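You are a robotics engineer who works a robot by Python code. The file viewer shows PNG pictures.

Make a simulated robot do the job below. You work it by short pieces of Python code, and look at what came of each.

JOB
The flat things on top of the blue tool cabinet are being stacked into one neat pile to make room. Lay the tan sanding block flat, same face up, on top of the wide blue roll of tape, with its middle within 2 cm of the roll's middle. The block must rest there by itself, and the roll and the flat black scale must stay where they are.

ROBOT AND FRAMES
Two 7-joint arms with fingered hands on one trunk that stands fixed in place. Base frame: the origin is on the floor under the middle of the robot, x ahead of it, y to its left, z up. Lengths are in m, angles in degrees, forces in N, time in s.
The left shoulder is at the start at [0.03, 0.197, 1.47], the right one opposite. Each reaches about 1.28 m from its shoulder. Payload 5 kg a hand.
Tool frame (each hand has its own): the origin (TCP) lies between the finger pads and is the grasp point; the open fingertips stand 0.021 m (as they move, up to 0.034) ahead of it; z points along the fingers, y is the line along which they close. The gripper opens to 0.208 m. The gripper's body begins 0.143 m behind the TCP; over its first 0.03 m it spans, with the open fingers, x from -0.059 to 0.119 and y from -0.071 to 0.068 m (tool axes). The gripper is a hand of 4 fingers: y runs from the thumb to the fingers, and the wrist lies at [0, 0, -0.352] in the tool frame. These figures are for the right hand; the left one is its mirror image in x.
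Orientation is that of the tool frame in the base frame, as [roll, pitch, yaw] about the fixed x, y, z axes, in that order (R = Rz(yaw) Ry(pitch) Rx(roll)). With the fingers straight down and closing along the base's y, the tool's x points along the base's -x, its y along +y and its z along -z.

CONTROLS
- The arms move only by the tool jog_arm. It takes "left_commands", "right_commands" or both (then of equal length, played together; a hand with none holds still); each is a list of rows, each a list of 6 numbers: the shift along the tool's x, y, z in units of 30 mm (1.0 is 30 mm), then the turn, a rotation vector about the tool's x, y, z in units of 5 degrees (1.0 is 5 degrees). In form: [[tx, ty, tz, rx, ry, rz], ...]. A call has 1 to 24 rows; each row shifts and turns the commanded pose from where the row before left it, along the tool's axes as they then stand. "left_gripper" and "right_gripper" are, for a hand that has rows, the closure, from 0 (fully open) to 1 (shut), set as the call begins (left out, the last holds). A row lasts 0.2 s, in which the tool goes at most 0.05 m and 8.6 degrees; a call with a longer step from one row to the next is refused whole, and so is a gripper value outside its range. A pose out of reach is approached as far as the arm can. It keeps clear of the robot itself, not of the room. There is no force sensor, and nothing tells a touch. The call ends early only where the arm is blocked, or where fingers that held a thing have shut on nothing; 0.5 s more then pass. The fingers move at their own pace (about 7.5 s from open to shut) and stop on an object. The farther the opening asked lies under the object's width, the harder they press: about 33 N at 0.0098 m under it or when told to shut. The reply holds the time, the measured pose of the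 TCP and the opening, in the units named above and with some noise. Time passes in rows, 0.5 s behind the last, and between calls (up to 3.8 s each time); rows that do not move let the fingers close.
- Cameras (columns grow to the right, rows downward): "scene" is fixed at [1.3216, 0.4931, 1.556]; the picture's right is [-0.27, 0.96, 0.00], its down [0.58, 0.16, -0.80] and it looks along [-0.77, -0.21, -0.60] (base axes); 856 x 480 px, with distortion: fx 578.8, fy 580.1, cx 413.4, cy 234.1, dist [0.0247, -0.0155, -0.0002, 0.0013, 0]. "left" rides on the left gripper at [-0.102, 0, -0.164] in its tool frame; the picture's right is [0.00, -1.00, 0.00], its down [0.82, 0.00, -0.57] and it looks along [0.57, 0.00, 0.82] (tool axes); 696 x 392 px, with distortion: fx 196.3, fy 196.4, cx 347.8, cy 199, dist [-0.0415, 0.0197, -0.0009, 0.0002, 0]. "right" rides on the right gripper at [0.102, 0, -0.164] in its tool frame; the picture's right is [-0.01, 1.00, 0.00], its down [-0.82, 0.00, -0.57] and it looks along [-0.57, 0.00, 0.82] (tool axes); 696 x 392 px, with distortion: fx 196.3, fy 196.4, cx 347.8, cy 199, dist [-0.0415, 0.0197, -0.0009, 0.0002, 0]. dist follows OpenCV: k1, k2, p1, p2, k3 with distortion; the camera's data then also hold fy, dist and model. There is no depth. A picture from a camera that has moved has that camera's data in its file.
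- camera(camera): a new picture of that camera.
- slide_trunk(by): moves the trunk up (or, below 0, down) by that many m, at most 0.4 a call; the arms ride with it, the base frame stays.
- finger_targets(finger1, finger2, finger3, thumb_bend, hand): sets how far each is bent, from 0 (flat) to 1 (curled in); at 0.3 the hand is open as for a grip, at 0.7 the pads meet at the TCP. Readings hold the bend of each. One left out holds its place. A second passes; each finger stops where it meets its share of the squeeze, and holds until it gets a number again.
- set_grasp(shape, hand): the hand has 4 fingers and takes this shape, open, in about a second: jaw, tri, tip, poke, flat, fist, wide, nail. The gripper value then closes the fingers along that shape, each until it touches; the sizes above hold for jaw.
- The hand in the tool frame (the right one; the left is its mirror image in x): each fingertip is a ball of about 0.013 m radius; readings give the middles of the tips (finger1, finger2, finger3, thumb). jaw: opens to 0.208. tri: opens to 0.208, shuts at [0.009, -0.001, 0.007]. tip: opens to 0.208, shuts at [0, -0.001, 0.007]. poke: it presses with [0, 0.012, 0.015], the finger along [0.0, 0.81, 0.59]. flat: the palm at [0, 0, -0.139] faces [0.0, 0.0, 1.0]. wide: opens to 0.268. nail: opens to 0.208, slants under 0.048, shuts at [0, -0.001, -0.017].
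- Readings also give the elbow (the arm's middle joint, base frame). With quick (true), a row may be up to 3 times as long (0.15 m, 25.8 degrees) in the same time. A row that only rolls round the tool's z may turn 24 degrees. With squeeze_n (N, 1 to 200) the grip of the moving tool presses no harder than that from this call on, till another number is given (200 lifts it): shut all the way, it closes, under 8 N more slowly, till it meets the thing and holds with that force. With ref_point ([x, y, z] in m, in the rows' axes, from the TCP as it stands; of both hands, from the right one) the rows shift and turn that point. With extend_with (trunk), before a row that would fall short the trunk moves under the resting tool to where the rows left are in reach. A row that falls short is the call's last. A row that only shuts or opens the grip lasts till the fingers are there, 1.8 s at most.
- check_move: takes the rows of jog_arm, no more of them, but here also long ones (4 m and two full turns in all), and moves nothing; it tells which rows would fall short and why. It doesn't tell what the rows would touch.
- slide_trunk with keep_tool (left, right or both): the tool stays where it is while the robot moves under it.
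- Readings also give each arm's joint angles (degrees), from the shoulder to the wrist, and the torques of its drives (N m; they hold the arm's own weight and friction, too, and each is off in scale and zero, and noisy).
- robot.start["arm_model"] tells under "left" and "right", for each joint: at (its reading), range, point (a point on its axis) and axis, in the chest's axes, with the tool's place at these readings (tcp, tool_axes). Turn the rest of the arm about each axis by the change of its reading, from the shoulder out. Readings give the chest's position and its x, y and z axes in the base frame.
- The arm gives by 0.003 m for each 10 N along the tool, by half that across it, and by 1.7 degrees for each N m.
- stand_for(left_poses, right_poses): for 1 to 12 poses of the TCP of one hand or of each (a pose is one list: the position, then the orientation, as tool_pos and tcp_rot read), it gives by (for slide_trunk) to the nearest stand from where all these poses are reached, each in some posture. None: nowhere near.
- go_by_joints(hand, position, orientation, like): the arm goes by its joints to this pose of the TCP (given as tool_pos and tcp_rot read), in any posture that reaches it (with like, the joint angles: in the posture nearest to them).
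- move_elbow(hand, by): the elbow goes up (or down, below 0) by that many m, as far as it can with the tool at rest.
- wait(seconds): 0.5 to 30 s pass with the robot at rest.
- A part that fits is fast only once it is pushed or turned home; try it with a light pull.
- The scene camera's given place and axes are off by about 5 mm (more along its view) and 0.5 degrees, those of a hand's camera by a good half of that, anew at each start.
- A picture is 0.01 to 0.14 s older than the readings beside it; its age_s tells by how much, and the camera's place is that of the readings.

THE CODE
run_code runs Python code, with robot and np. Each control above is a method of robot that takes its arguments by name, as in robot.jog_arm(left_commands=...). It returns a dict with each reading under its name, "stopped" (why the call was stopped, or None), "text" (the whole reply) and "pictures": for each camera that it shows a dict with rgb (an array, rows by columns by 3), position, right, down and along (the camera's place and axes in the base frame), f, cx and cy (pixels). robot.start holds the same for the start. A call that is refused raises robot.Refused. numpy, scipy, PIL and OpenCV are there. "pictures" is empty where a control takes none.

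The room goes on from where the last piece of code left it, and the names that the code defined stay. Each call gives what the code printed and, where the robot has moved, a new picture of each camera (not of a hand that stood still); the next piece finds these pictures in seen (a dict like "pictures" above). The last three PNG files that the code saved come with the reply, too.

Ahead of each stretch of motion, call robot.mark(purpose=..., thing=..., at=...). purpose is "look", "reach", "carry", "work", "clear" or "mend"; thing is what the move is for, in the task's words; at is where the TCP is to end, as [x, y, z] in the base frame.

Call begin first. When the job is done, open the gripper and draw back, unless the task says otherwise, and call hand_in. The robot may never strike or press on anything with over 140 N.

Request:
begin()

```text
The code runs in /workdir/runs/start0.
clock: 0.0
left_tool_pos: [0.4334, 0.5847, 1.1581]
left_tcp_rot: [-179.9, 0.1, -179.9]
left_grip_width: 0.2079
left_shape: jaw
left_bend: [0.3, 0.3, 0.3, 0.3]
left_fingertips: [[-0.0368, 0.1165, 0.0077], [-0.0004, 0.1179, 0.0077], [0.0372, 0.1169, 0.0079], [0.0002, -0.1199, 0.0055]]
left_joint angles: [22.3, 17.4, -21.8, 116.9, -14.9, 33.8, 59.0]
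left_joint torques: [-8.53, -44.81, 5.44, -10.47, 0.04, -0.67, -0.5]
left_elbow: [0.1944, 0.4283, 1.8585]
right_tool_pos: [0.7657, 0.0534, 1.1512]
right_tcp_rot: [-180.0, 0.0, 180.0]
right_grip_width: 0.2081
right_shape: jaw
right_bend: [0.3, 0.3, 0.3, 0.3]
right_fingertips: [[0.0372, 0.1154, 0.0086], [0.0001, 0.1158, 0.0096], [-0.0371, 0.1169, 0.0091], [-0.0002, -0.1184, 0.0063]]
right_joint angles: [-24.6, 57.0, -10.0, 77.5, -13.2, 53.0, -62.7]
right_joint torques: [-15.44, -44.86, 2.43, -18.94, 0.5, -0.08, 0.59]
right_elbow: [0.4197, -0.1138, 1.742]
trunk travel left (down, up): [-0.322, 0.168]
chest position: [0.0046, 0.0042, 1.4684]
chest axes: [[1.0, -0.0002, -0.0038], [0.0002, 1.0, -0.0023], [0.0038, 0.0023, 1.0]]
at 0 s; pictures: scene, right, left
```

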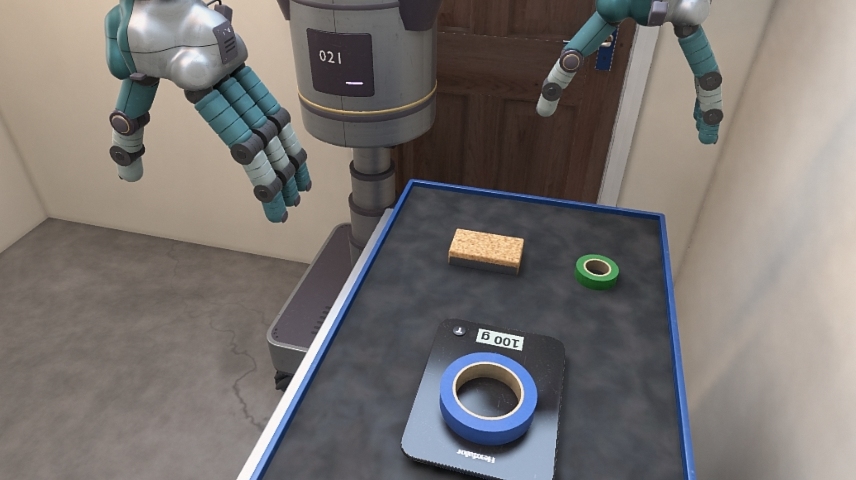

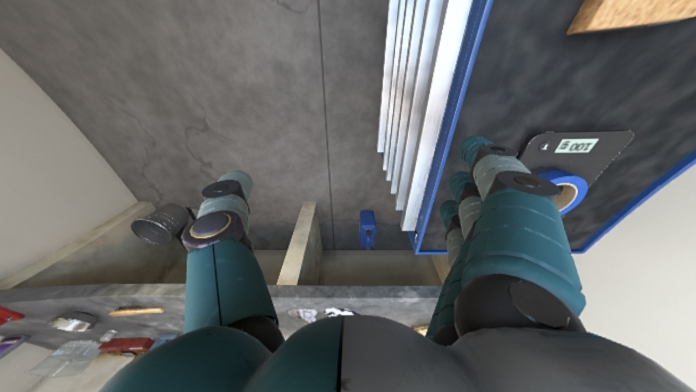

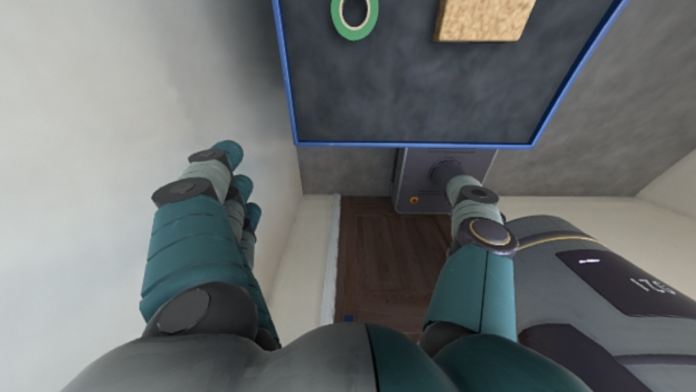

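```python
import cv2
from PIL import Image
S=robot.start
print(S.keys())
for k,p in S['pictures'].items():
    print(k,{a:b for a,b in p.items() if a!='rgb'})
print(S['arm_model'])
def crop(p,box,sc,name):
    im=Image.fromarray(p['rgb'] if isinstance(p,dict) else p).crop(box)
    im=im.resize((im.width*sc,im.height*sc),Image.BICUBIC); im.save(name)
P0=S['pictures']
crop(P0['scene'],(430,210,550,290),8,'a.png')
crop(P0['scene'],(390,300,590,480),5,'b.png')
crop(P0['left'],(310,0,570,80),5,'c.png')
```

```text
dict_keys(['stopped', 'text', 'clock', 'left_tool_pos', 'left_tcp_rot', 'left_grip_width', 'left_shape', 'left_bend', 'left_fingertips', 'left_joint angles', 'left_joint torques', 'left_elbow', 'right_tool_pos', 'right_tcp_rot', 'right_grip_width', 'right_shape', 'right_bend', 'right_fingertips', 'right_joint angles', 'right_joint torques', 'right_elbow', 'trunk travel left (down, up)', 'chest position', 'chest axes', 'pictures', 'arm_model'])
scene {'position': array([1.3216, 0.4931, 1.556 ]), 'right': array([-0.267 ,  0.9637,  0.    ]), 'down': array([ 0.5759,  0.1595, -0.8018]), 'along': array([-0.7727, -0.214 , -0.5976]), 'f': 578.8, 'cx': 413.4, 'cy': 234.1, 'fy': 580.1, 'dist': array([ 0.0247, -0.0155, -0.0002,  0.0013,  0.    ]), 'model': 'radial', 'age_s': 0.049}
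right {'position': array([0.6629, 0.0543, 1.3158]), 'right': array([ 0.0044,  1.    , -0.0014]), 'down': array([ 0.8209, -0.0028,  0.571 ]), 'along': array([ 0.571 , -0.0037, -0.8209]), 'f': 196.3, 'cx': 347.8, 'cy': 199.0, 'fy': 196.4, 'dist': array([-0.0415,  0.0197, -0.0009,  0.0002,  0.    ]), 'model': 'radial', 'age_s': 0.029}
left {'position': array([0.5341, 0.5851, 1.3227]), 'right': array([ 4.3e-03, -1.0e+00,  9.0e-04]), 'down': array([-0.8205, -0.0031,  0.5716]), 'along': array([-0.5716, -0.0032, -0.8205]), 'f': 196.3, 'cx': 347.8, 'cy': 199.0, 'fy': 196.4, 'dist': array([-0.0415,  0.0197, -0.0009,  0.0002,  0.    ]), 'model': 'radial', 'age_s': 0.038}
{'left': {'at': [22.34, 17.44, -21.77, 116.89, -14.85, 33.84, 58.96], 'range': [[-129.0, 129.0], [-84.0, 118.0], [-147.0, 147.0], [2.0, 147.0], [-164.0, 164.0], [-115.0, 115.0], [-172.0, 172.0]], 'point': [[0.0251, 0.1329, -0.1651], [0.0245, 0.1935, 0.0023], [0.0638, 0.2556, 0.1256], [0.1849, 0.4238, 0.3921], [0.2769, 0.4919, 0.2988], [0.4219, 0.579, 0.0507], [0.4224, 0.5792, -0.0193]], 'axis': [[-0.0035, 0.3408, 0.9402], [-0.379, 0.8696, -0.3166], [-0.274, -0.4322, -0.8591], [-0.6797, 0.719, -0.1449], [-0.4828, -0.2899, 0.8264], [-0.5155, 0.8569, -0.0006], [-0.0067, -0.0034, 1.0]], 'slides': [False, False, False, False, False, False, False], 'tcp': [0.4242, 0.5802, -0.3015], 'tool_axes': [[-1.0, 0.0003, -0.0067], [0.0002, 1.0, 0.0034], [0.0067, 0.0034, -1.0]]}, 'right': {'at': [-24.63, 57.01, -10.03, 77.54, -13.24, 52.99, -62.7], 'range': [[-129.0, 129.0], [-84.0, 118.0], [-147.0, 147.0], [2.0, 147.0], [-164.0, 164.0], [-115.0, 115.0], [-172.0, 172.0]], 'point': [[0.0251, -0.1388, -0.1657], [0.0245, -0.2002, 0.0014], [0.1335, -0.1801, 0.0924], [0.4123, -0.1182, 0.2726], [0.5399, -0.0635, 0.2221], [0.7542, 0.047,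 0.0431], [0.7546, 0.0473, -0.0269]], 'axis': [[0.0035, 0.345, -0.9386], [-0.418, 0.8532, 0.3121], [0.76, 0.1402, 0.6346], [-0.3249, 0.9277, 0.1841], [0.7136, 0.3682, -0.596], [-0.4584, 0.8887, 0.0002], [0.0065, 0.0036, -1.0]], 'slides': [False, False, False, False, False, False, False], 'tcp': [0.7565, 0.0483, -0.3091], 'tool_axes': [[-1.0, 0.0003, -0.0065], [0.0003, 1.0, 0.0036], [0.0065, 0.0036, -1.0]]}}
at 0 s; pictures: a.png, b.png, c.png
```

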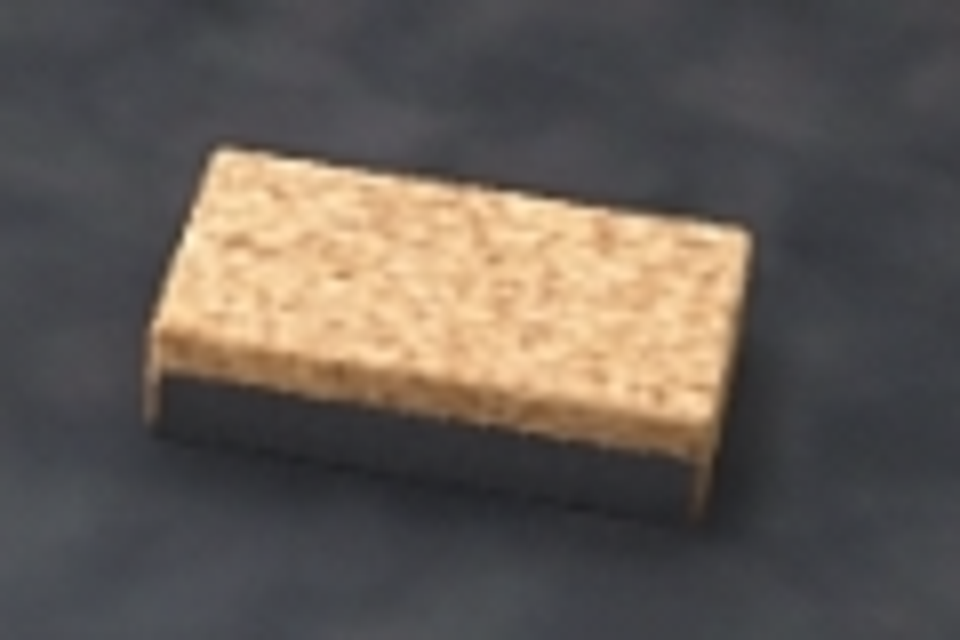

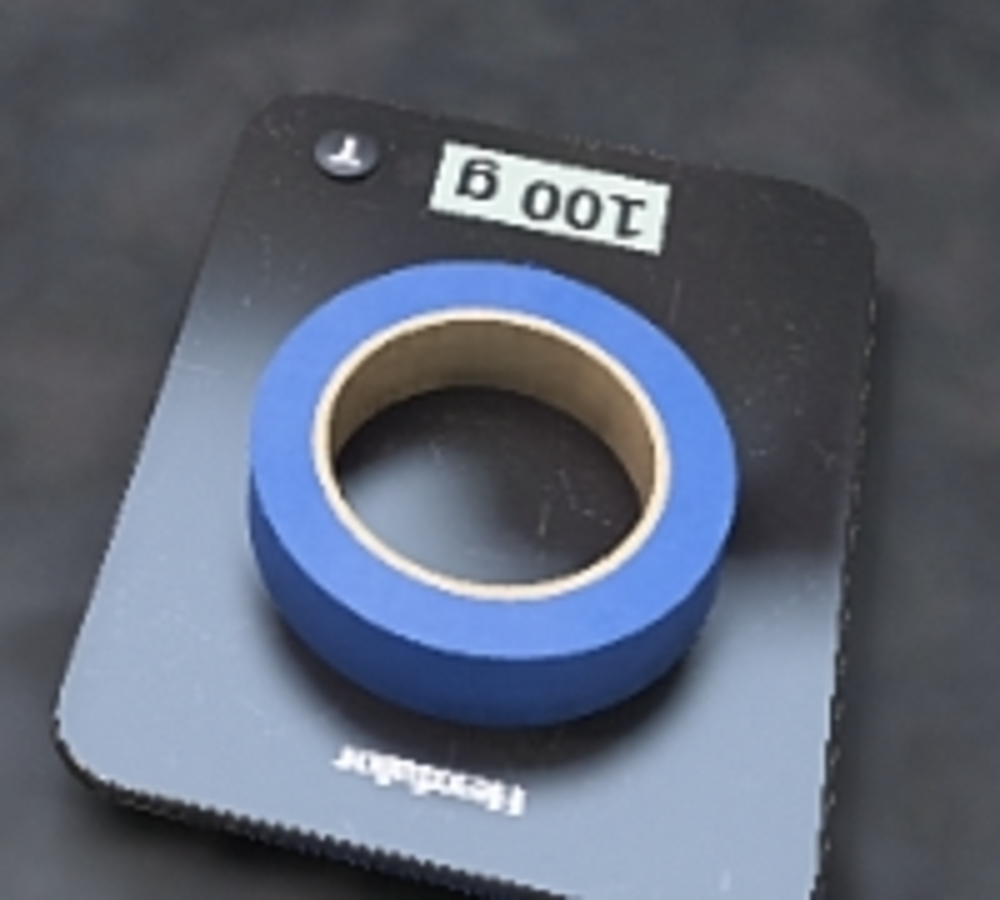

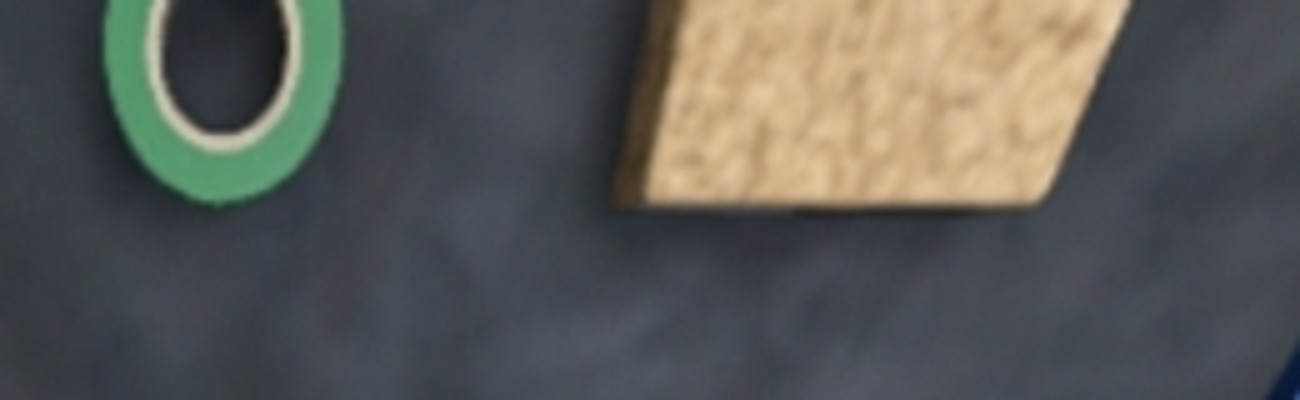

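```python
from scipy.spatial.transform import Rotation as Rot
def K(p): return np.array([[p['f'],0,p['cx']],[0,p.get('fy',p['f']),p['cy']],[0,0,1.]])
def ray(p,uv):
    n=cv2.undistortPointsIter(np.array([[uv]],float),K(p),np.array(p['dist'],float),None,None,(3,100,1e-10))[0,0]
    d=n[0]*np.array(p['right'])+n[1]*np.array(p['down'])+np.array(p['along'])
    return np.array(p['position']),d/np.linalg.norm(d)
def proj(p,X):
    X=np.atleast_2d(X)-np.array(p['position'])
    C=X@np.array([p['right'],p['down'],p['along']]).T
    return cv2.projectPoints(C.reshape(-1,1,3),np.zeros(3),np.zeros(3),K(p),np.array(p['dist'],float))[0][:,0]
def tri(*rs):
    A=np.zeros((3,3));b=np.zeros(3)
    for o,d in rs:
        M=np.eye(3)-np.outer(d,d);A+=M;b+=M@o
    X=np.linalg.solve(A,b)
    return X.round(4),[round(float(np.linalg.norm(np.cross(X-o,d))),4) for o,d in rs]
def onz(p,uv,z):
    o,d=ray(p,uv);return o+d*(z-o[2])/d[2]
def c(box,sc,u,v): return (box[0]+u/sc-.5,box[1]+v/sc-.5)
sc_,L,R_=P0['scene'],P0['left'],P0['right']
A=(430,210)
print(tri(ray(sc_,c(A,8,752,230)),ray(L,c((310,0),5,645,205))))
print(tri(ray(sc_,c(A,8,218,148)),ray(L,c((310,0),5,1045,203))))
print('green',tri(ray(sc_,(597,267)),ray(L,c((310,0),5,224,42))))
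print('corner',tri(ray(sc_,(412,181)),ray(L,(531,147))),tri(ray(sc_,(663,214)),ray(L,(296,144))))
crop(R_,(500,0,696,260),4,'a.png')
crop(sc_,(380,160,700,310),4,'b.png')
crop(L,(260,0,640,180),3,'c.png')
```

```text
(array([0.5608, 0.4654, 0.9957]), [0.0001, 0.0001])
(array([0.5609, 0.3576, 0.9938]), [0.0015, 0.0015])
green (array([0.5928, 0.579 , 0.9879]), [0.0021, 0.0021])
corner (array([0.4084, 0.2388, 0.9733]), [0.0026, 0.0026]) (array([0.4168, 0.6809, 0.9863]), [0.0055, 0.0055])
at 0 s; pictures: a.png, b.png, c.png
```

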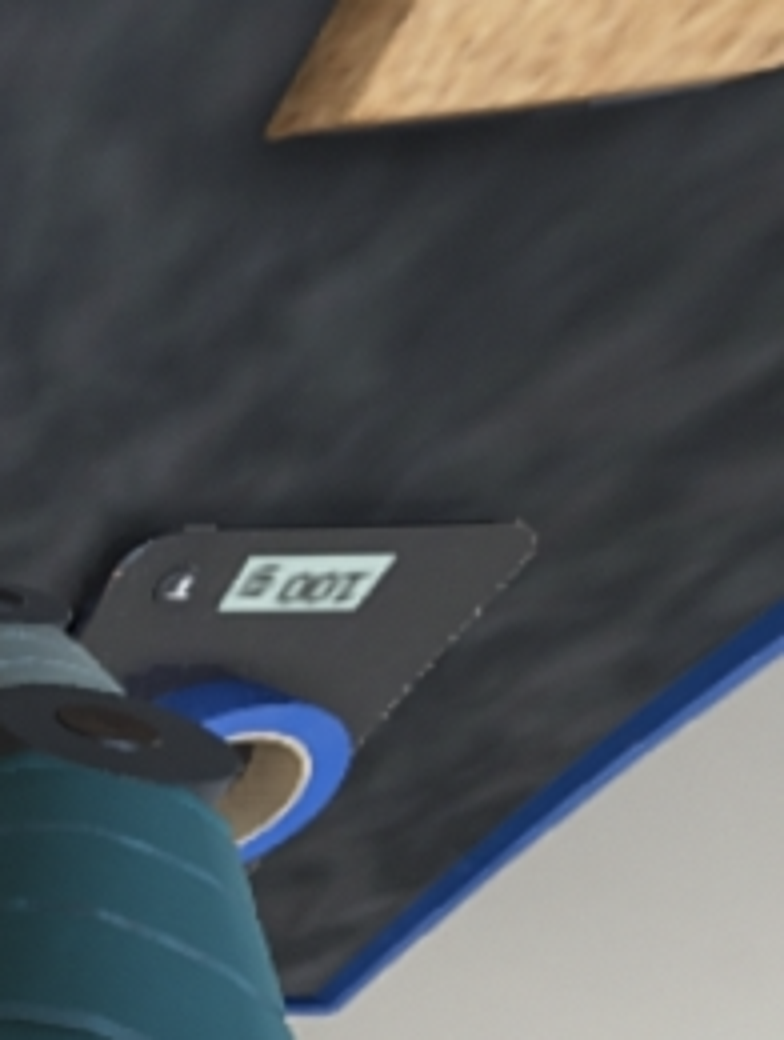

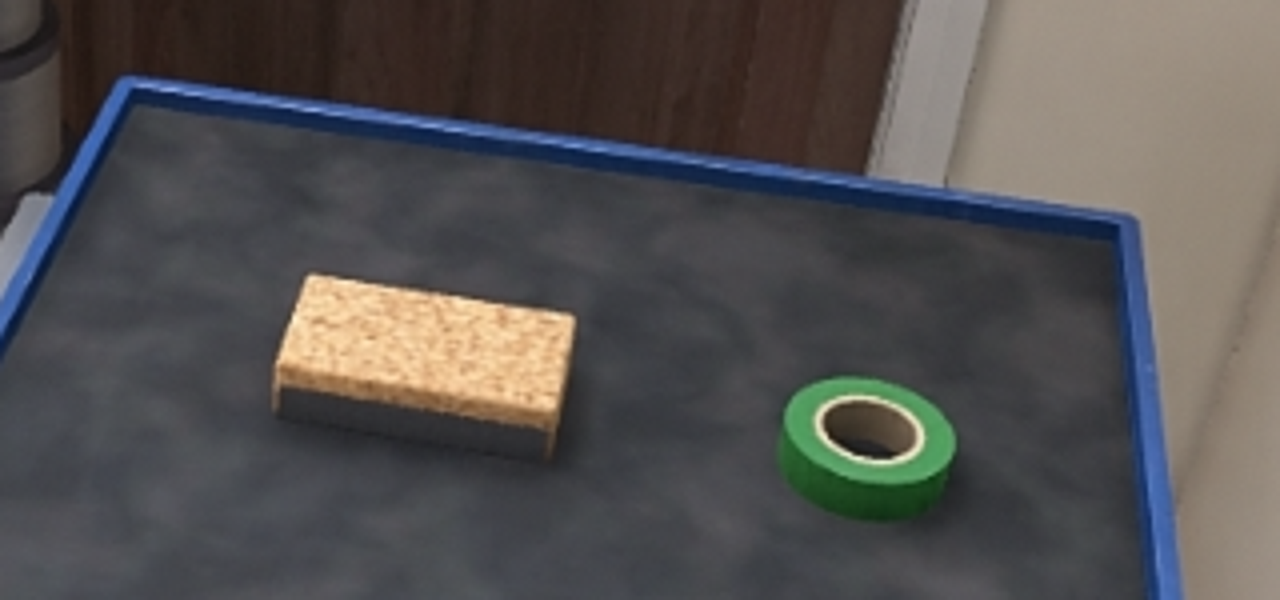

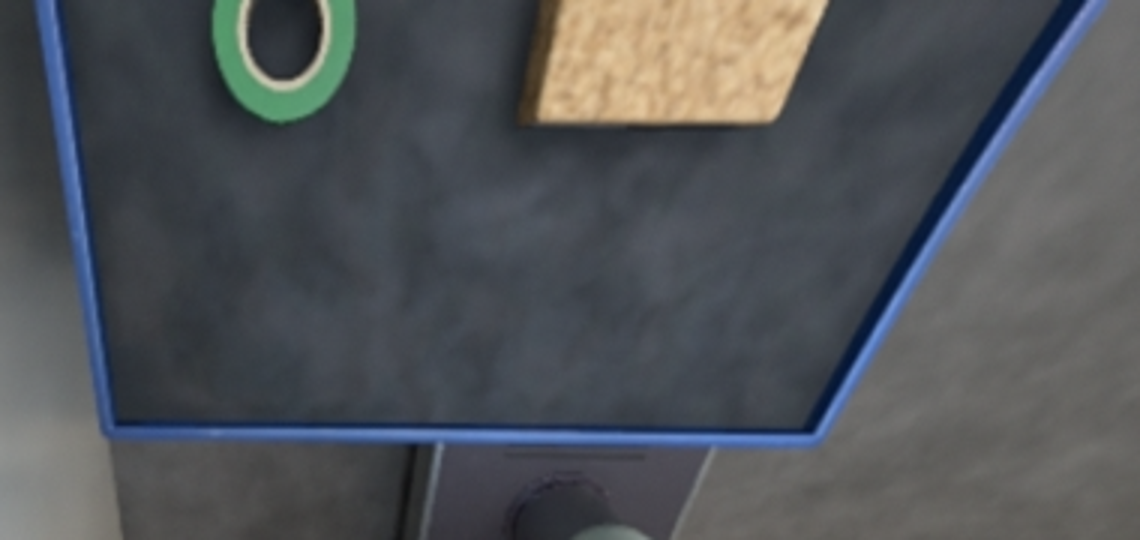

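```python
B=(390,300);RB=(500,0)
print('blk bottom near-left',tri(ray(sc_,c(A,8,146,428)),ray(R_,c(RB,4,266,138))))
print('blk top near-left',tri(ray(sc_,c(A,8,155,325)),ray(R_,c(RB,4,350,122))))
for a,b in [((444,141),(250,556)),((671,185),(397,553)),((660,254),(366,610)),((430,208),(218,611)),((347,152),(178,585))]:
    print(tri(ray(sc_,c(B,5,*a)),ray(R_,c(RB,4,*b))))
for z in (0.99,0.995,1.0):
    Q=np.array([onz(sc_,c(A,8,*q),z) for q in [(218,148),(752,230),(716,425),(155,325)]]);print(Q.round(4),Q.mean(0))
# heights
for top,bot in [((152,325),(146,428)),((716,425),(703,520))]:
    T=onz(sc_,c(A,8,*top),0.995)
    print(tri(ray(sc_,c(A,8,*bot)),(T,np.array([0,0,1.]))))
# roll
im=sc_['rgb'].astype(int)
outer=[(250,450),(275,355),(340,290),(470,260),(600,295),(700,375),(738,480),(710,570),(620,640),(510,659),(400,635),(300,565)]
inner=[(322,440),(360,360),(475,314),(590,352),(663,470),(620,560),(510,594),(390,553)]
def circ(P):
    Aa=np.c_[2*P[:,:2],np.ones(len(P))];s=np.linalg.lstsq(Aa,(P[:,:2]**2).sum(1),rcond=None)[0]
    r=np.sqrt(s[2]+s[0]**2+s[1]**2);return s[:2].round(4),round(r,4),np.std(np.linalg.norm(P[:,:2]-s[:2],axis=1)).round(4)
for z in (1.0,1.005,1.01,1.015,1.02):
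    co=circ(np.array([onz(sc_,c(B,5,*q),z) for q in outer]));ci=circ(np.array([onz(sc_,c(B,5,*q),z) for q in inner]))
    pr=np.array([onz(R_,c(RB,4,*q),z) for q in [(232,739),(270,735),(300,745),(309,770),(285,812),(245,841)]])
    print(z,co,ci,(np.linalg.norm(pr[:,:2]-ci[0],axis=1)).round(4))
```

```text
blk bottom near-left (array([0.6296, 0.3543, 0.9706]), [0.0045, 0.0045])
blk top near-left (array([0.6295, 0.355 , 0.9961]), [0.0049, 0.0049])
(array([0.767 , 0.4274, 0.9835]), [0.0041, 0.0041])
(array([0.7671, 0.4883, 0.9832]), [0.0046, 0.0046])
(array([0.7921, 0.4894, 0.9853]), [0.0029, 0.0029])
(array([0.7918, 0.4284, 0.9837]), [0.0038, 0.0038])
(array([0.7791, 0.403 , 0.9847]), [0.0042, 0.0042])
[[0.5543 0.3552 0.99  ]
 [0.553  0.4651 0.99  ]
 [0.6169 0.4659 0.99  ]
 [0.6155 0.3556 0.99  ]] [0.58492416 0.41045571 0.99      ]
[[0.5611 0.3564 0.995 ]
 [0.5598 0.4654 0.995 ]
 [0.6231 0.4661 0.995 ]
 [0.6217 0.3568 0.995 ]] [0.59143189 0.41118578 0.995     ]
[[0.5678 0.3577 1.    ]
 [0.5666 0.4656 1.    ]
 [0.6294 0.4664 1.    ]
 [0.628  0.358  1.    ]] [0.59793963 0.41191585 1.        ]
(array([0.6219, 0.3561, 0.969 ]), [0.0001, 0.0001])
(array([0.6231, 0.4662, 0.9713]), [0.0, 0.0])
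1.0 (array([0.8736, 0.46  ]), np.float64(0.0573), np.float64(0.0004)) (array([0.8739, 0.4605]), np.float64(0.04), np.float64(0.0005)) [0.0254 0.0265 0.0314 0.0383 0.0473 0.0517]
1.005 (array([0.8776, 0.4603]), np.float64(0.0567), np.float64(0.0004)) (array([0.8779, 0.4608]), np.float64(0.0396), np.float64(0.0004)) [0.0345 0.0326 0.032  0.0332 0.0376 0.0409]
1.01 (array([0.8816, 0.4606]), np.float64(0.0562), np.float64(0.0004)) (array([0.8819, 0.4611]), np.float64(0.0392), np.float64(0.0004)) [0.0438 0.0401 0.0355 0.0308 0.0286 0.0302]
1.015 (array([0.8856, 0.4609]), np.float64(0.0557), np.float64(0.0004)) (array([0.8859, 0.4613]), np.float64(0.0389), np.float64(0.0004)) [0.0532 0.0484 0.0412 0.0318 0.0213 0.0195]
1.02 (array([0.8897, 0.4612]), np.float64(0.0552), np.float64(0.0004)) (array([0.89  , 0.4616]), np.float64(0.0385), np.float64(0.0004)) [0.0627 0.0573 0.0484 0.0359 0.0177 0.0086]
at 0 s; pictures: none, as the robot has not moved
```

```python
def Rm(rpy): return Rot.from_euler('xyz',rpy,degrees=True)
def rows_for(poses):
    out=[]
    for (p0,r0),(p1,r1) in zip(poses[:-1],poses[1:]):
        out.append(list(r0.inv().apply(p1-p0)/0.03)+list((r0.inv()*r1).as_rotvec(degrees=True)/5))
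    return [[float(v) for v in r] for r in out]
def bez(pts,s):
    pts=[np.array(p,float) for p in pts]
    while len(pts)>1: pts=[a*(1-s)+b*s for a,b in zip(pts[:-1],pts[1:])]
    return pts[0]
def path(pts,r0,r1,n):
    rv=(r0.inv()*r1).as_rotvec();o=[]
    for i in range(n+1):
        t=i/n;s=3*t*t-2*t**3
        o.append((bez(pts,s),r0*Rot.from_rotvec(rv*s)))
    return o
def down(yaw): # tool y along base heading yaw
    y=np.array([np.cos(np.radians(yaw)),np.sin(np.radians(yaw)),0]);z=np.array([0,0,-1.])
    return Rot.from_matrix(np.c_[np.cross(y,z),y,z])
p0=np.array(S['left_tool_pos']);r0=Rm(S['left_tcp_rot'])
RG=down(0);print(RG.as_euler('xyz',degrees=True))
pre=np.array([0.593,0.411,1.075])
rows=rows_for(path([p0,[0.58,0.425,1.16],pre],r0,RG,20))
print(np.abs(rows).max(0))
print(robot.check_move(left_commands=rows)['text'])
allp=[(p0,r0),(pre,RG),(np.array([0.593,0.411,1.005]),RG),(np.array([0.65,0.42,1.09]),RG),(np.array([0.879,0.46,1.09]),RG),(np.array([0.879,0.46,1.04]),RG),(np.array([0.879,0.46,1.17]),RG)]
print(robot.check_move(left_commands=rows_for(allp))['text'])
```

```text
[180.   0.  90.]
[6.68442821e-01 4.11285829e-01 2.77982797e-01 2.04980140e-06
 2.34889878e-03 1.34699295e+00]
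every row is in reach
left fingertips at the last pose, as now bent (base frame): [[0.708, 0.373, 1.07], [0.708, 0.41, 1.07], [0.708, 0.447, 1.07], [0.471, 0.41, 1.072]]
every row is in reach
left fingertips at the last pose, as now bent (base frame): [[0.994, 0.421, 1.164], [0.994, 0.458, 1.164], [0.994, 0.495, 1.164], [0.757, 0.459, 1.167]]
at 0 s; pictures: scene
```

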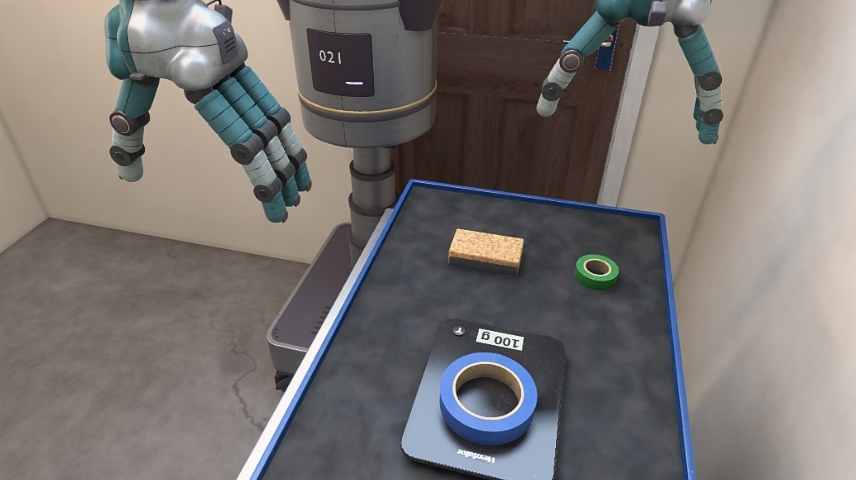

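```python
robot.mark(purpose="reach",thing="tan sanding block",at=pre.tolist())
r=robot.jog_arm(left_commands=rows,left_gripper=0.54)
print(r['text'])
```

```text
clock: 4.5
left_tool_pos: [0.5924, 0.4113, 1.0756]
left_tcp_rot: [-179.9, -0.2, 90.1]
left_grip_width: 0.0959
left_shape: jaw
left_bend: [0.52, 0.52, 0.52, 0.51]
left_fingertips: [[-0.0382, 0.0591, 0.0101], [0.0001, 0.0596, 0.0087], [0.0362, 0.0597, 0.0092], [-0.0003, -0.064, 0.0058]]
left_joint angles: [18.8, 34.1, -2.4, 110.5, -34.1, 32.5, 7.8]
left_joint torques: [-12.55, -51.72, 6.87, -7.04, 0.04, -0.54, -0.47]
left_elbow: [0.3178, 0.4164, 1.7844]
right_tool_pos: [0.7654, 0.0531, 1.1514]
right_tcp_rot: [-180.0, 0.0, 180.0]
right_grip_width: 0.2081
right_shape: jaw
right_bend: [0.3, 0.3, 0.3, 0.3]
right_fingertips: [[0.0372, 0.1154, 0.0086], [0.0001, 0.1158, 0.0096], [-0.0371, 0.1169, 0.0091], [-0.0002, -0.1184, 0.0063]]
right_joint angles: [-24.7, 56.9, -10.1, 77.7, -13.3, 53.0, -62.6]
right_joint torques: [-14.85, -45.73, 2.56, -19.54, 0.42, -0.23, 0.57]
right_elbow: [0.4173, -0.114, 1.7394]
left joints allow a turn about the tool's z of: [200.0, -240.0]
trunk travel left (down, up): [-0.322, 0.168]
chest position: [0.0056, 0.0039, 1.4686]
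chest axes: [[1.0, 0.0, -0.0044], [0.0, 1.0, -0.0018], [0.0044, 0.0018, 1.0]]
at 4 s; pictures: scene, left
```

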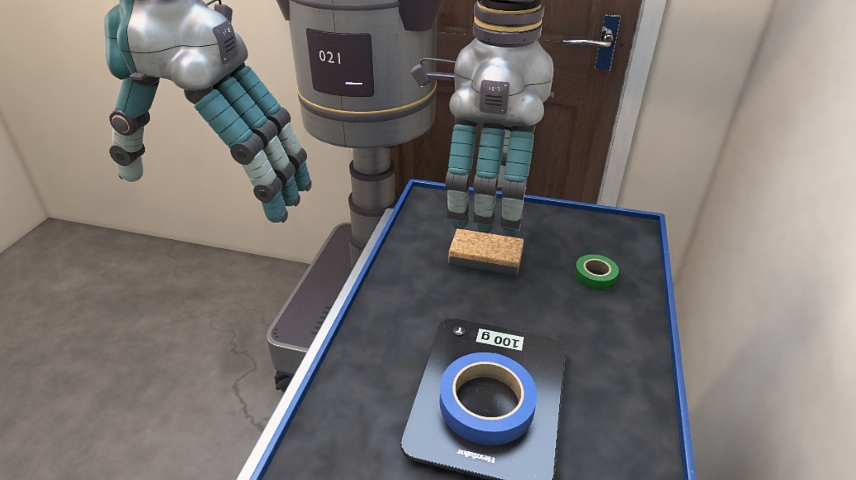

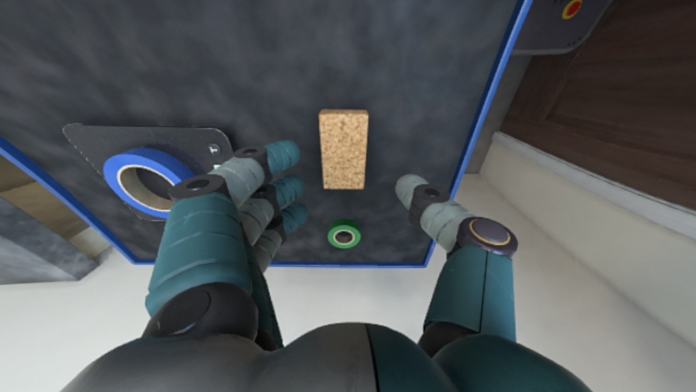

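```python
P1=seen;L1=P1['left']
print({a:b for a,b in L1.items() if a!='rgb'})
crop(L1,(300,100,390,260),7,'a.png')
crop(L1,(55,115,245,235),6,'b.png')
crop(P1['scene'],(430,170,550,290),8,'c.png')
```

```text
{'position': array([0.5929, 0.3089, 1.2397]), 'right': array([-1.    , -0.0053,  0.0025]), 'down': array([-0.0029,  0.8189,  0.5739]), 'along': array([-0.005 ,  0.5738, -0.8189]), 'f': 196.3, 'cx': 347.8, 'cy': 199.0, 'fy': 196.4, 'dist': array([-0.0415,  0.0197, -0.0009,  0.0002,  0.    ]), 'model': 'radial', 'age_s': 0.032}
at 4 s; pictures: a.png, b.png, c.png
```

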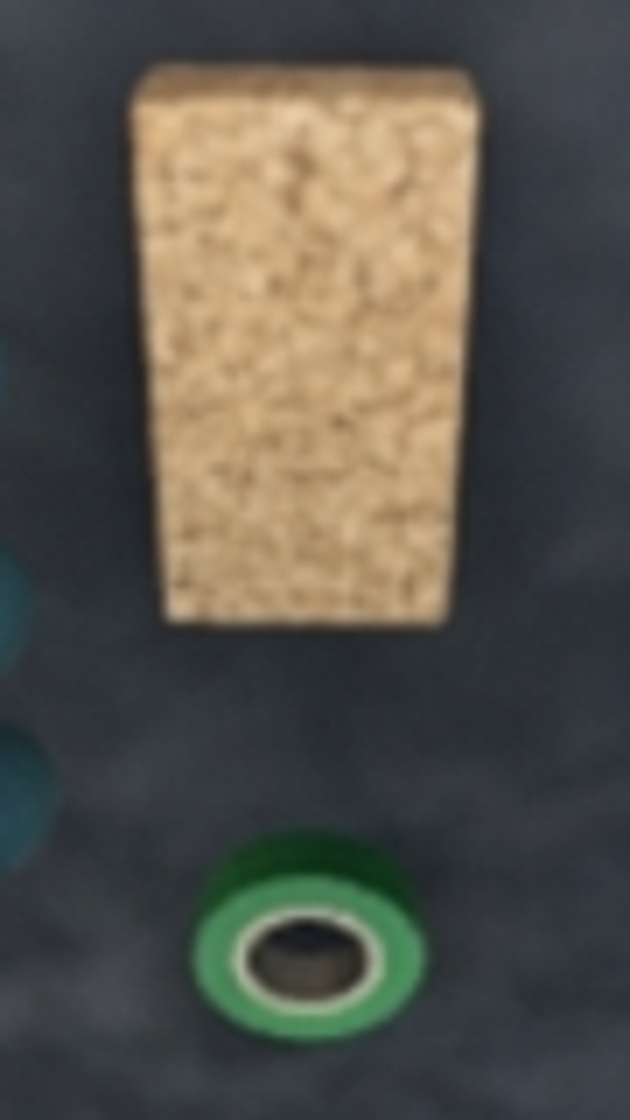

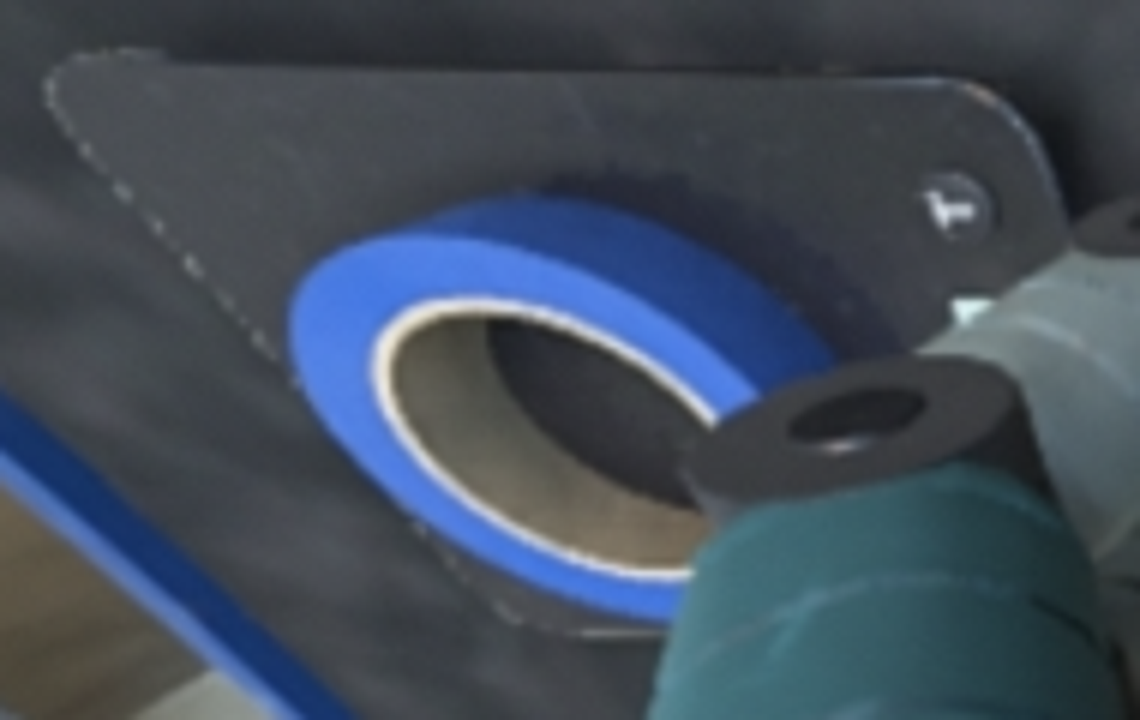

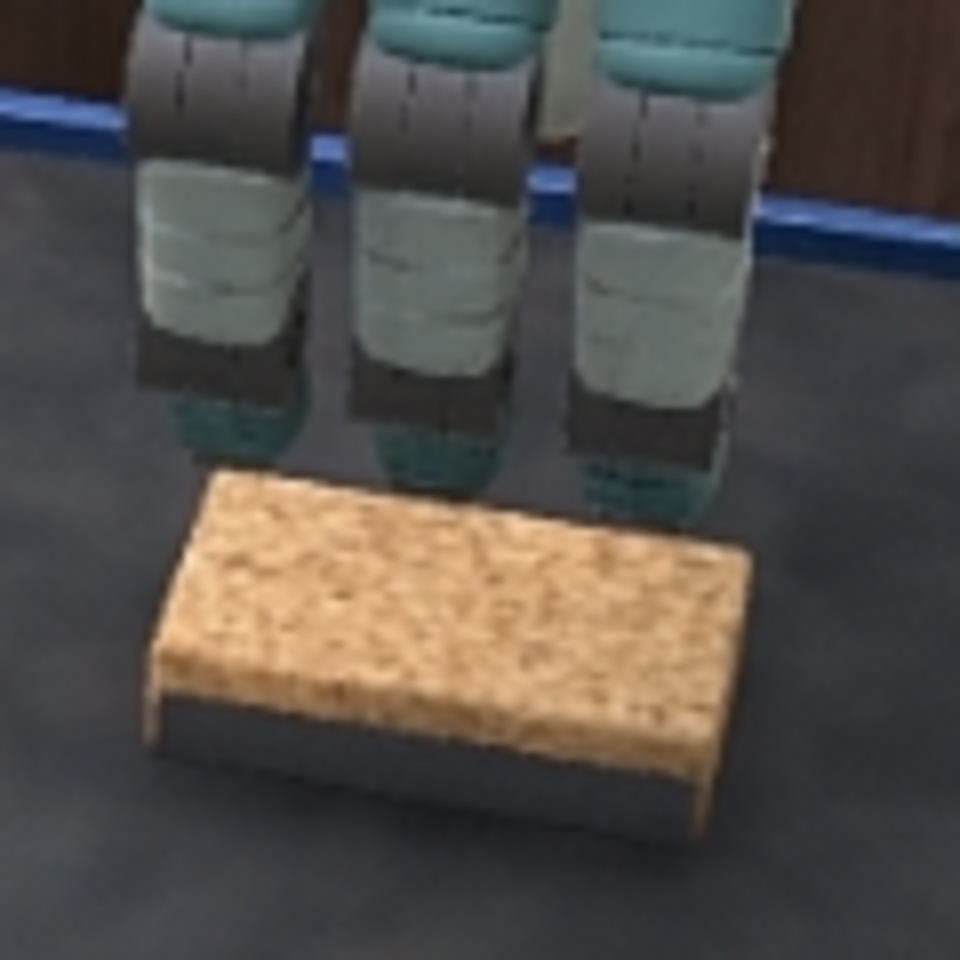

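```python
from scipy.optimize import least_squares
def adj(p,d):
    M=np.array([p['right'],p['down'],p['along']]).T
    M2=M@Rot.from_rotvec(d[3:]).as_matrix()
    q=dict(p);q['position']=np.array(p['position'])+M@d[:3];q['right'],q['down'],q['along']=M2.T;return q
C1=(300,100);C2=(55,115)
views={'s':(sc_,0),'l0':(L,1),'r':(R_,2),'l1':(L1,1)}
# block corners: (sx,sy,top)
bobs=[('s',(-1,-1,1),c(A,8,216,146)),('s',(-1,1,1),c(A,8,753,230)),('s',(1,1,1),c(A,8,718,425)),('s',(1,-1,1),c(A,8,152,325)),
('s',(1,-1,0),c(A,8,145,428)),('s',(1,1,0),c(A,8,703,522)),
('l0',(-1,1,1),c((310,0),5,645,205)),('l0',(-1,-1,1),c((310,0),5,1045,203)),('l0',(-1,1,0),c((310,0),5,612,211)),
('r',(1,-1,0),c(RB,4,264,139)),('r',(1,-1,1),c(RB,4,350,124)),
('l1',(1,-1,1),c(C1,7,131,100)),('l1',(-1,-1,1),c(C1,7,482,102)),('l1',(-1,1,1),c(C1,7,447,627)),('l1',(1,1,1),c(C1,7,166,624)),('l1',(1,-1,0),c(C1,7,150,64)),('l1',(-1,-1,0),c(C1,7,468,67))]
pts={'green':[('s',(596.8,266.9)),('l0',c((310,0),5,224,42)),('l1',c(C1,7,308,961))],
'T':[('s',c(B,5,347,152)),('r',c(RB,4,180,587)),('l1',c(C2,6,950,208))],
'd0':[('s',c(B,5,444,141)),('r',c(RB,4,250,556))],'d1':[('s',c(B,5,671,185)),('r',c(RB,4,397,553))],
'd2':[('s',c(B,5,660,254)),('r',c(RB,4,366,610))],'d3':[('s',c(B,5,430,208)),('r',c(RB,4,218,611)),('l1',c(C2,6,949,298))]}
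robs=[('s',0,c(B,5,*q)) for q in outer]+[('s',1,c(B,5,*q)) for q in inner]+[('r',1,c(RB,4,*q)) for q in [(232,739),(270,735),(300,745),(309,770),(285,812),(245,841)]]
robs+=[('l1',1,c(C2,6,*q)) for q in [(382,370),(410,320),(475,305),(560,322),(640,361),(712,418),(410,435),(480,505),(570,557),(670,574)]]
robs+=[('l1',0,c(C2,6,*q)) for q in [(288,330),(325,260),(430,233),(560,260),(670,322),(315,415),(420,520),(550,593),(650,619)]]
pn=list(pts)
x0=np.r_[np.zeros(18),[0.592,0.411,0,0.062,0.11,0.995,0.97],[0.879,0.46,1.008,0.056,0.039],np.concatenate([tri(*[ray(views[v][0],uv) for v,uv in pts[n]])[0] for n in pn]),np.zeros(18)]
def cams(x):
    ex=x[-18:].reshape(3,6);e={'s':np.zeros(6),'l0':ex[0],'r':ex[1],'l1':ex[2]}
    return {k:adj(p,x[6*i:6*i+6]+e[k]) for k,(p,i) in views.items()}
def res(x):
    cm=cams(x);o=[]
    o+=list(x[:6]/np.r_[.004,.004,.007,[np.radians(.4)]*3]);o+=list(x[6:18]/np.tile(np.r_[[.0025]*3,[np.radians(.25)]*3],2))
    o+=list(x[-18:]/np.tile(np.r_[[.0005]*3,[np.radians(.1)]*3],3))
    bx,by,ya,W,Ln,zt,zb=x[18:25]
    for v,(a,b,t),uv in bobs:
        X=Rot.from_euler('z',ya).apply([a*W/2,b*Ln/2,0])+[bx,by,zt if t else zb]
        o+=list((proj(cm[v],X)[0]-uv)/(1.5 if v=='r' else .6))
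    for i,n in enumerate(pn):
        for v,uv in pts[n]: o+=list((proj(cm[v],x[30+3*i:33+3*i])[0]-uv)/.7)
    for v,k,uv in robs:
        X=onz(cm[v],uv,x[27]);o.append((np.linalg.norm(X[:2]-x[25:27])-x[28+k])/(.0015 if v!='s' else .0008))
    return np.array(o)
sol=least_squares(res,x0,x_scale=0.01);x=sol.x
sd=np.sqrt(np.diag(np.linalg.inv(sol.jac.T@sol.jac)))
np.set_printoptions(suppress=True,precision=4,linewidth=150)
print(2*sol.cost,len(sol.fun)-len(x));print(x[:18].reshape(3,6));print('block',x[18:25],sd[18:25]);print('roll',x[25:30],sd[25:30]);print(x[30:-18].reshape(-1,3))
```

```text
34.37476685819847 79
[[-0.0005  0.0027  0.0068 -0.0091 -0.0019  0.0001]
 [-0.0007 -0.0029 -0.004  -0.0001  0.0009 -0.0049]
 [-0.0004 -0.0012 -0.0005  0.003  -0.0018 -0.0003]]
block [0.5984 0.4098 0.0032 0.0613 0.1086 0.9866 0.961 ] [0.0011 0.001  0.0049 0.0007 0.0007 0.0027 0.0028]
roll [0.884  0.4594 1.0008 0.0559 0.039 ] [0.0024 0.0015 0.0024 0.0004 0.0003]
[[0.5992 0.5783 0.9782]
 [0.7819 0.4044 0.9787]
 [0.7685 0.4283 0.9761]
 [0.7684 0.4889 0.9761]
 [0.7934 0.4902 0.9787]
 [0.7933 0.4292 0.9765]]
at 4 s; pictures: none, as the robot has not moved
```

```python
cm=cams(x)
def tips(rd,h): return Rm(rd[h+'_tcp_rot']).apply(rd[h+'_fingertips'])+rd[h+'_tool_pos']
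def ov(p,camsl,T,box,s):
    im=np.array(Image.fromarray(p['rgb']).crop(box).resize(((box[2]-box[0])*s,(box[3]-box[1])*s),Image.BICUBIC))
    im=(255*(im/255.)**0.7).astype(np.uint8)
    for cc,col in camsl:
        for t in T:
            d=t-cc['position'];d/=np.linalg.norm(d);u=np.cross(d,[1,0,0.]);u/=np.linalg.norm(u);v=np.cross(d,u)
            a=np.linspace(0,2*np.pi,24,endpoint=False)[:,None]
            for q in (proj(cc,t+0.013*(np.cos(a)*u+np.sin(a)*v))+.5-box[:2])*s: cv2.circle(im,(int(q[0]),int(q[1])),1,col,-1)
    return im
Image.fromarray(ov(L1,[(L1,(255,0,0)),(cm['l1'],(255,255,0))],tips(r,'left'),(240,125,460,245),6)).save('a.png')
cl=[(sc_,(255,0,0)),(cm['s'],(255,255,0))]
Image.fromarray(ov(sc_,cl,tips(S,'left'),(520,70,740,160),6)).save('b.png')
Image.fromarray(ov(sc_,cl,tips(S,'right'),(100,135,325,235),6)).save('c.png')
```

```text
at 4 s; pictures: a.png, b.png, c.png
```

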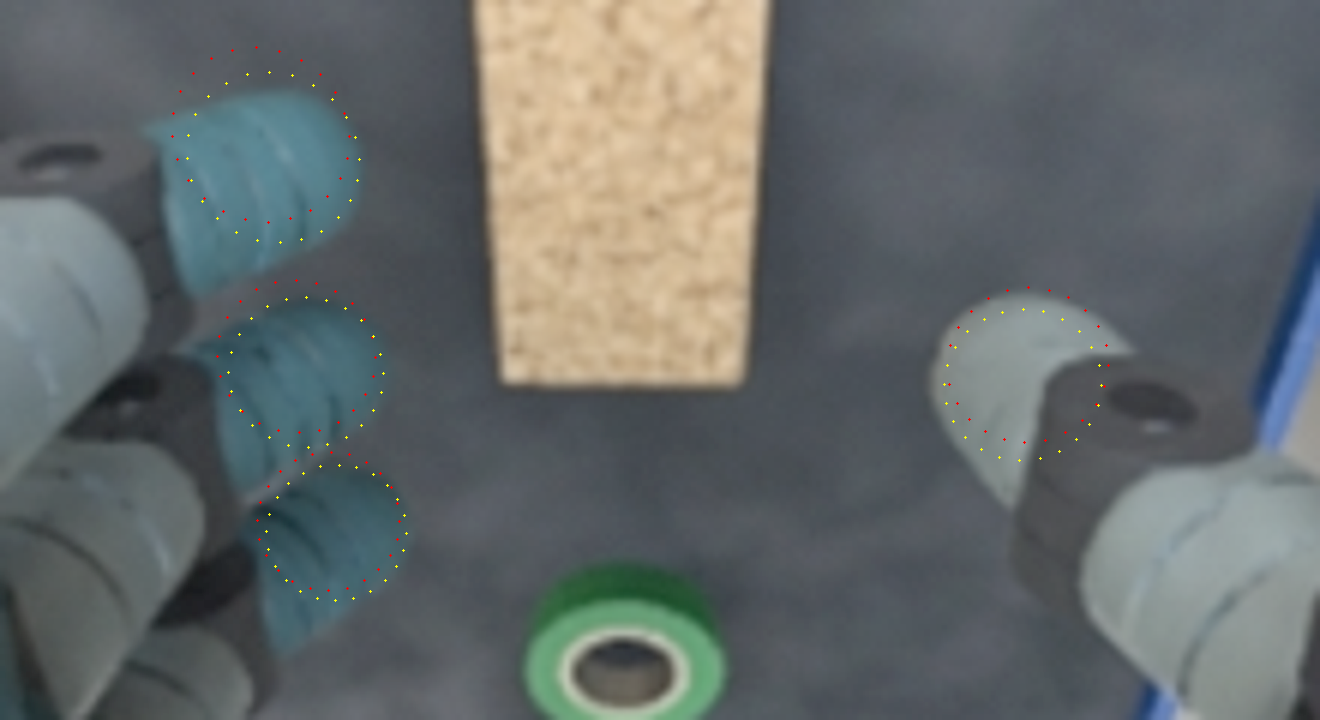

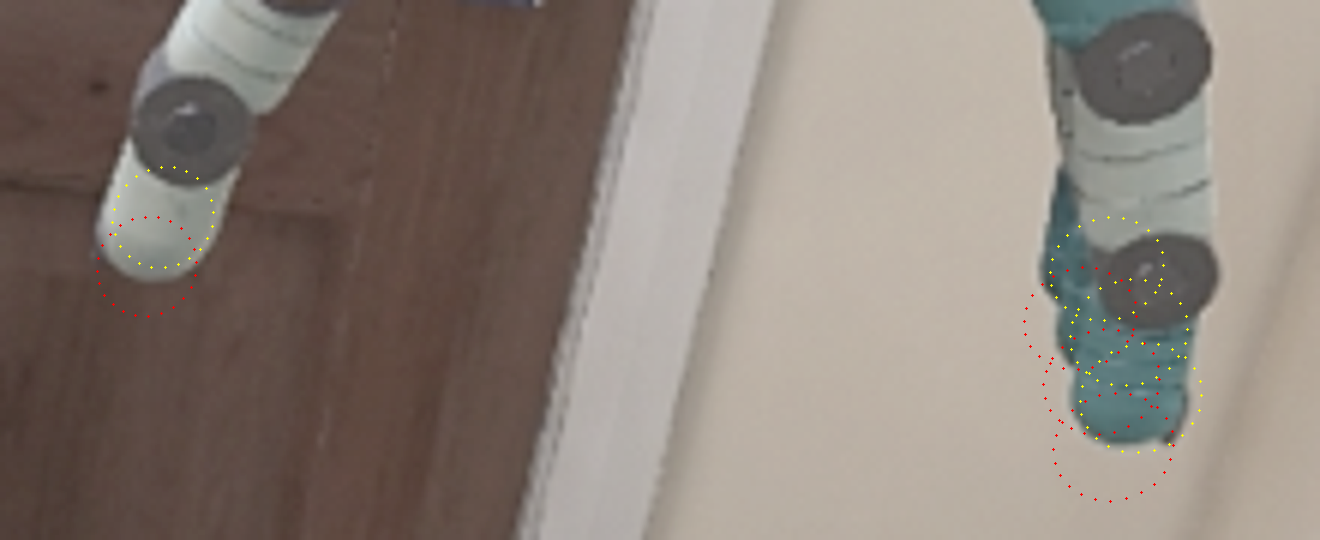

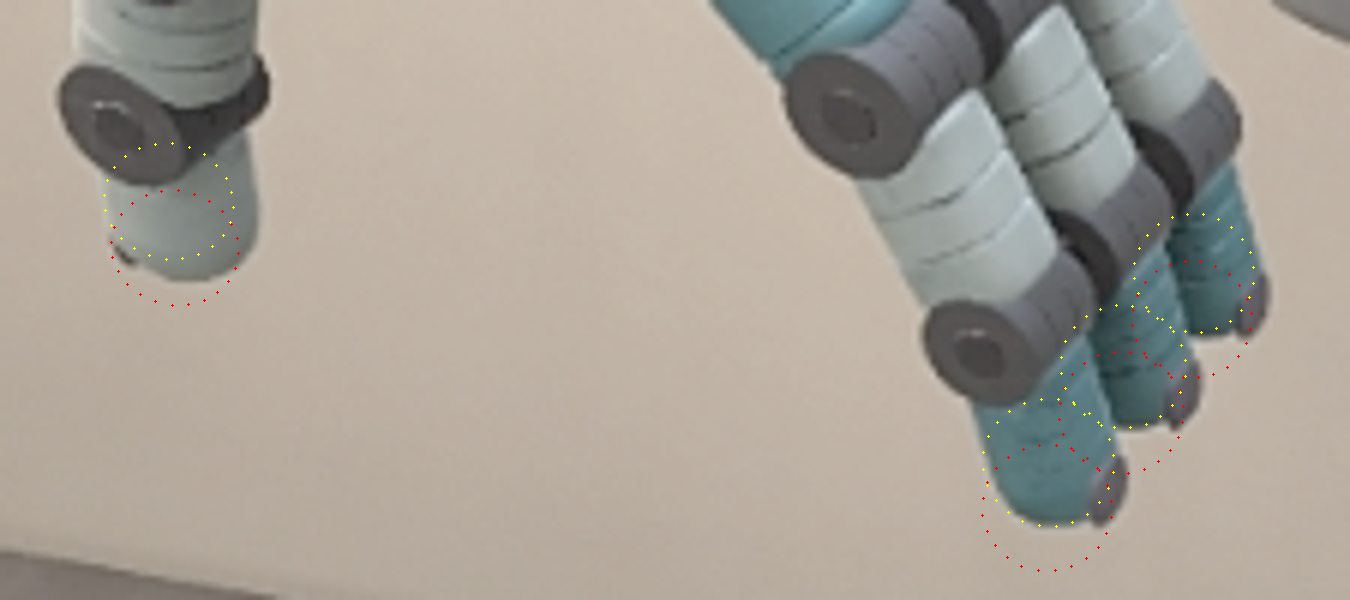

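```python
g=np.array([0.599,0.410,0.9865])
robot.mark(purpose="reach",thing="tan sanding block",at=g.tolist())
r=robot.jog_arm(left_commands=rows_for(path([pre,[0.599,0.410,1.04],g],RG,RG,8)))
print(r['text'])
```

```text
clock: 7.3
left_tool_pos: [0.5967, 0.4089, 0.989]
left_tcp_rot: [-179.9, -0.1, 90.0]
left_grip_width: 0.0959
left_shape: jaw
left_bend: [0.52, 0.52, 0.52, 0.51]
left_fingertips: [[-0.0382, 0.0591, 0.0101], [0.0001, 0.0596, 0.0087], [0.0362, 0.0597, 0.0092], [-0.0003, -0.064, 0.0058]]
left_joint angles: [19.4, 43.1, -4.7, 107.9, -37.6, 25.8, 11.1]
left_joint torques: [-13.4, -53.8, 7.51, -5.87, 0.07, -0.75, -0.31]
left_elbow: [0.3665, 0.4218, 1.7295]
right_tool_pos: [0.7653, 0.0531, 1.1514]
right_tcp_rot: [-180.0, 0.0, 180.0]
right_grip_width: 0.2081
right_shape: jaw
right_bend: [0.3, 0.3, 0.3, 0.3]
right_fingertips: [[0.0372, 0.1154, 0.0086], [0.0001, 0.1158, 0.0096], [-0.0371, 0.1169, 0.0091], [-0.0002, -0.1184, 0.0063]]
right_joint angles: [-24.8, 56.9, -10.1, 77.7, -13.3, 53.1, -62.6]
right_joint torques: [-14.96, -46.1, 2.69, -18.89, 0.29, -0.54, 0.58]
right_elbow: [0.4173, -0.114, 1.7394]
left joints allow a turn about the tool's z of: [200.0, -250.0]
trunk travel left (down, up): [-0.322, 0.168]
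chest position: [0.0057, 0.0038, 1.4681]
chest axes: [[1.0, 0.0, -0.0044], [0.0, 1.0, -0.0018], [0.0044, 0.0018, 1.0]]
at 7 s; pictures: scene, left
```

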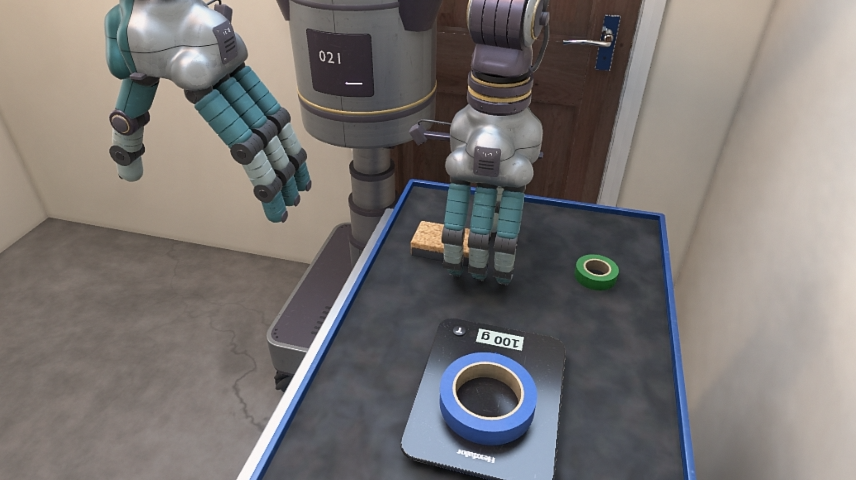

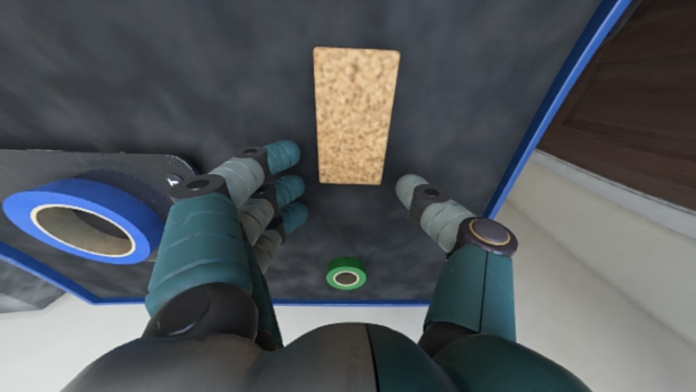

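```python
P2=seen
a=robot.camera(camera='left');b=robot.camera(camera='scene')
print(a['text'])
L2=a['pictures']['left'];S2=b['pictures']['scene']
print({k:v for k,v in L2.items() if k!='rgb'})
def cork(p):
    im=p['rgb'].astype(int);m=((im[...,0]-im[...,2]>35)&(im[...,0]>150)).astype(np.uint8)
    n,lab,st,ce=cv2.connectedComponentsWithStats(m);i=1+np.argmax(st[1:,4]);return st[i],ce[i]
print(cork(P2['left']),cork(L2))
crop(L2,(295,35,415,195),7,'a.png')
crop(L2,(0,140,210,280),6,'b.png')
crop(S2,(400,200,540,300),8,'c.png')
```

```text
taken
{'position': array([0.5958, 0.3073, 1.1517]), 'right': array([-1.    , -0.0062,  0.0016]), 'down': array([-0.0042,  0.8185,  0.5746]), 'along': array([-0.0049,  0.5745, -0.8185]), 'f': 196.3, 'cx': 347.8, 'cy': 199.0, 'fy': 196.4, 'dist': array([-0.0415,  0.0197, -0.0009,  0.0002,  0.    ]), 'model': 'radial', 'age_s': 0.055}
(array([ 314,   47,   86,  137, 9920], dtype=int32), array([353.1367, 111.3791])) (array([ 314,   47,   86,  137, 9898], dtype=int32), array([353.1386, 111.3608]))
at 7 s; pictures: a.png, b.png, c.png
```

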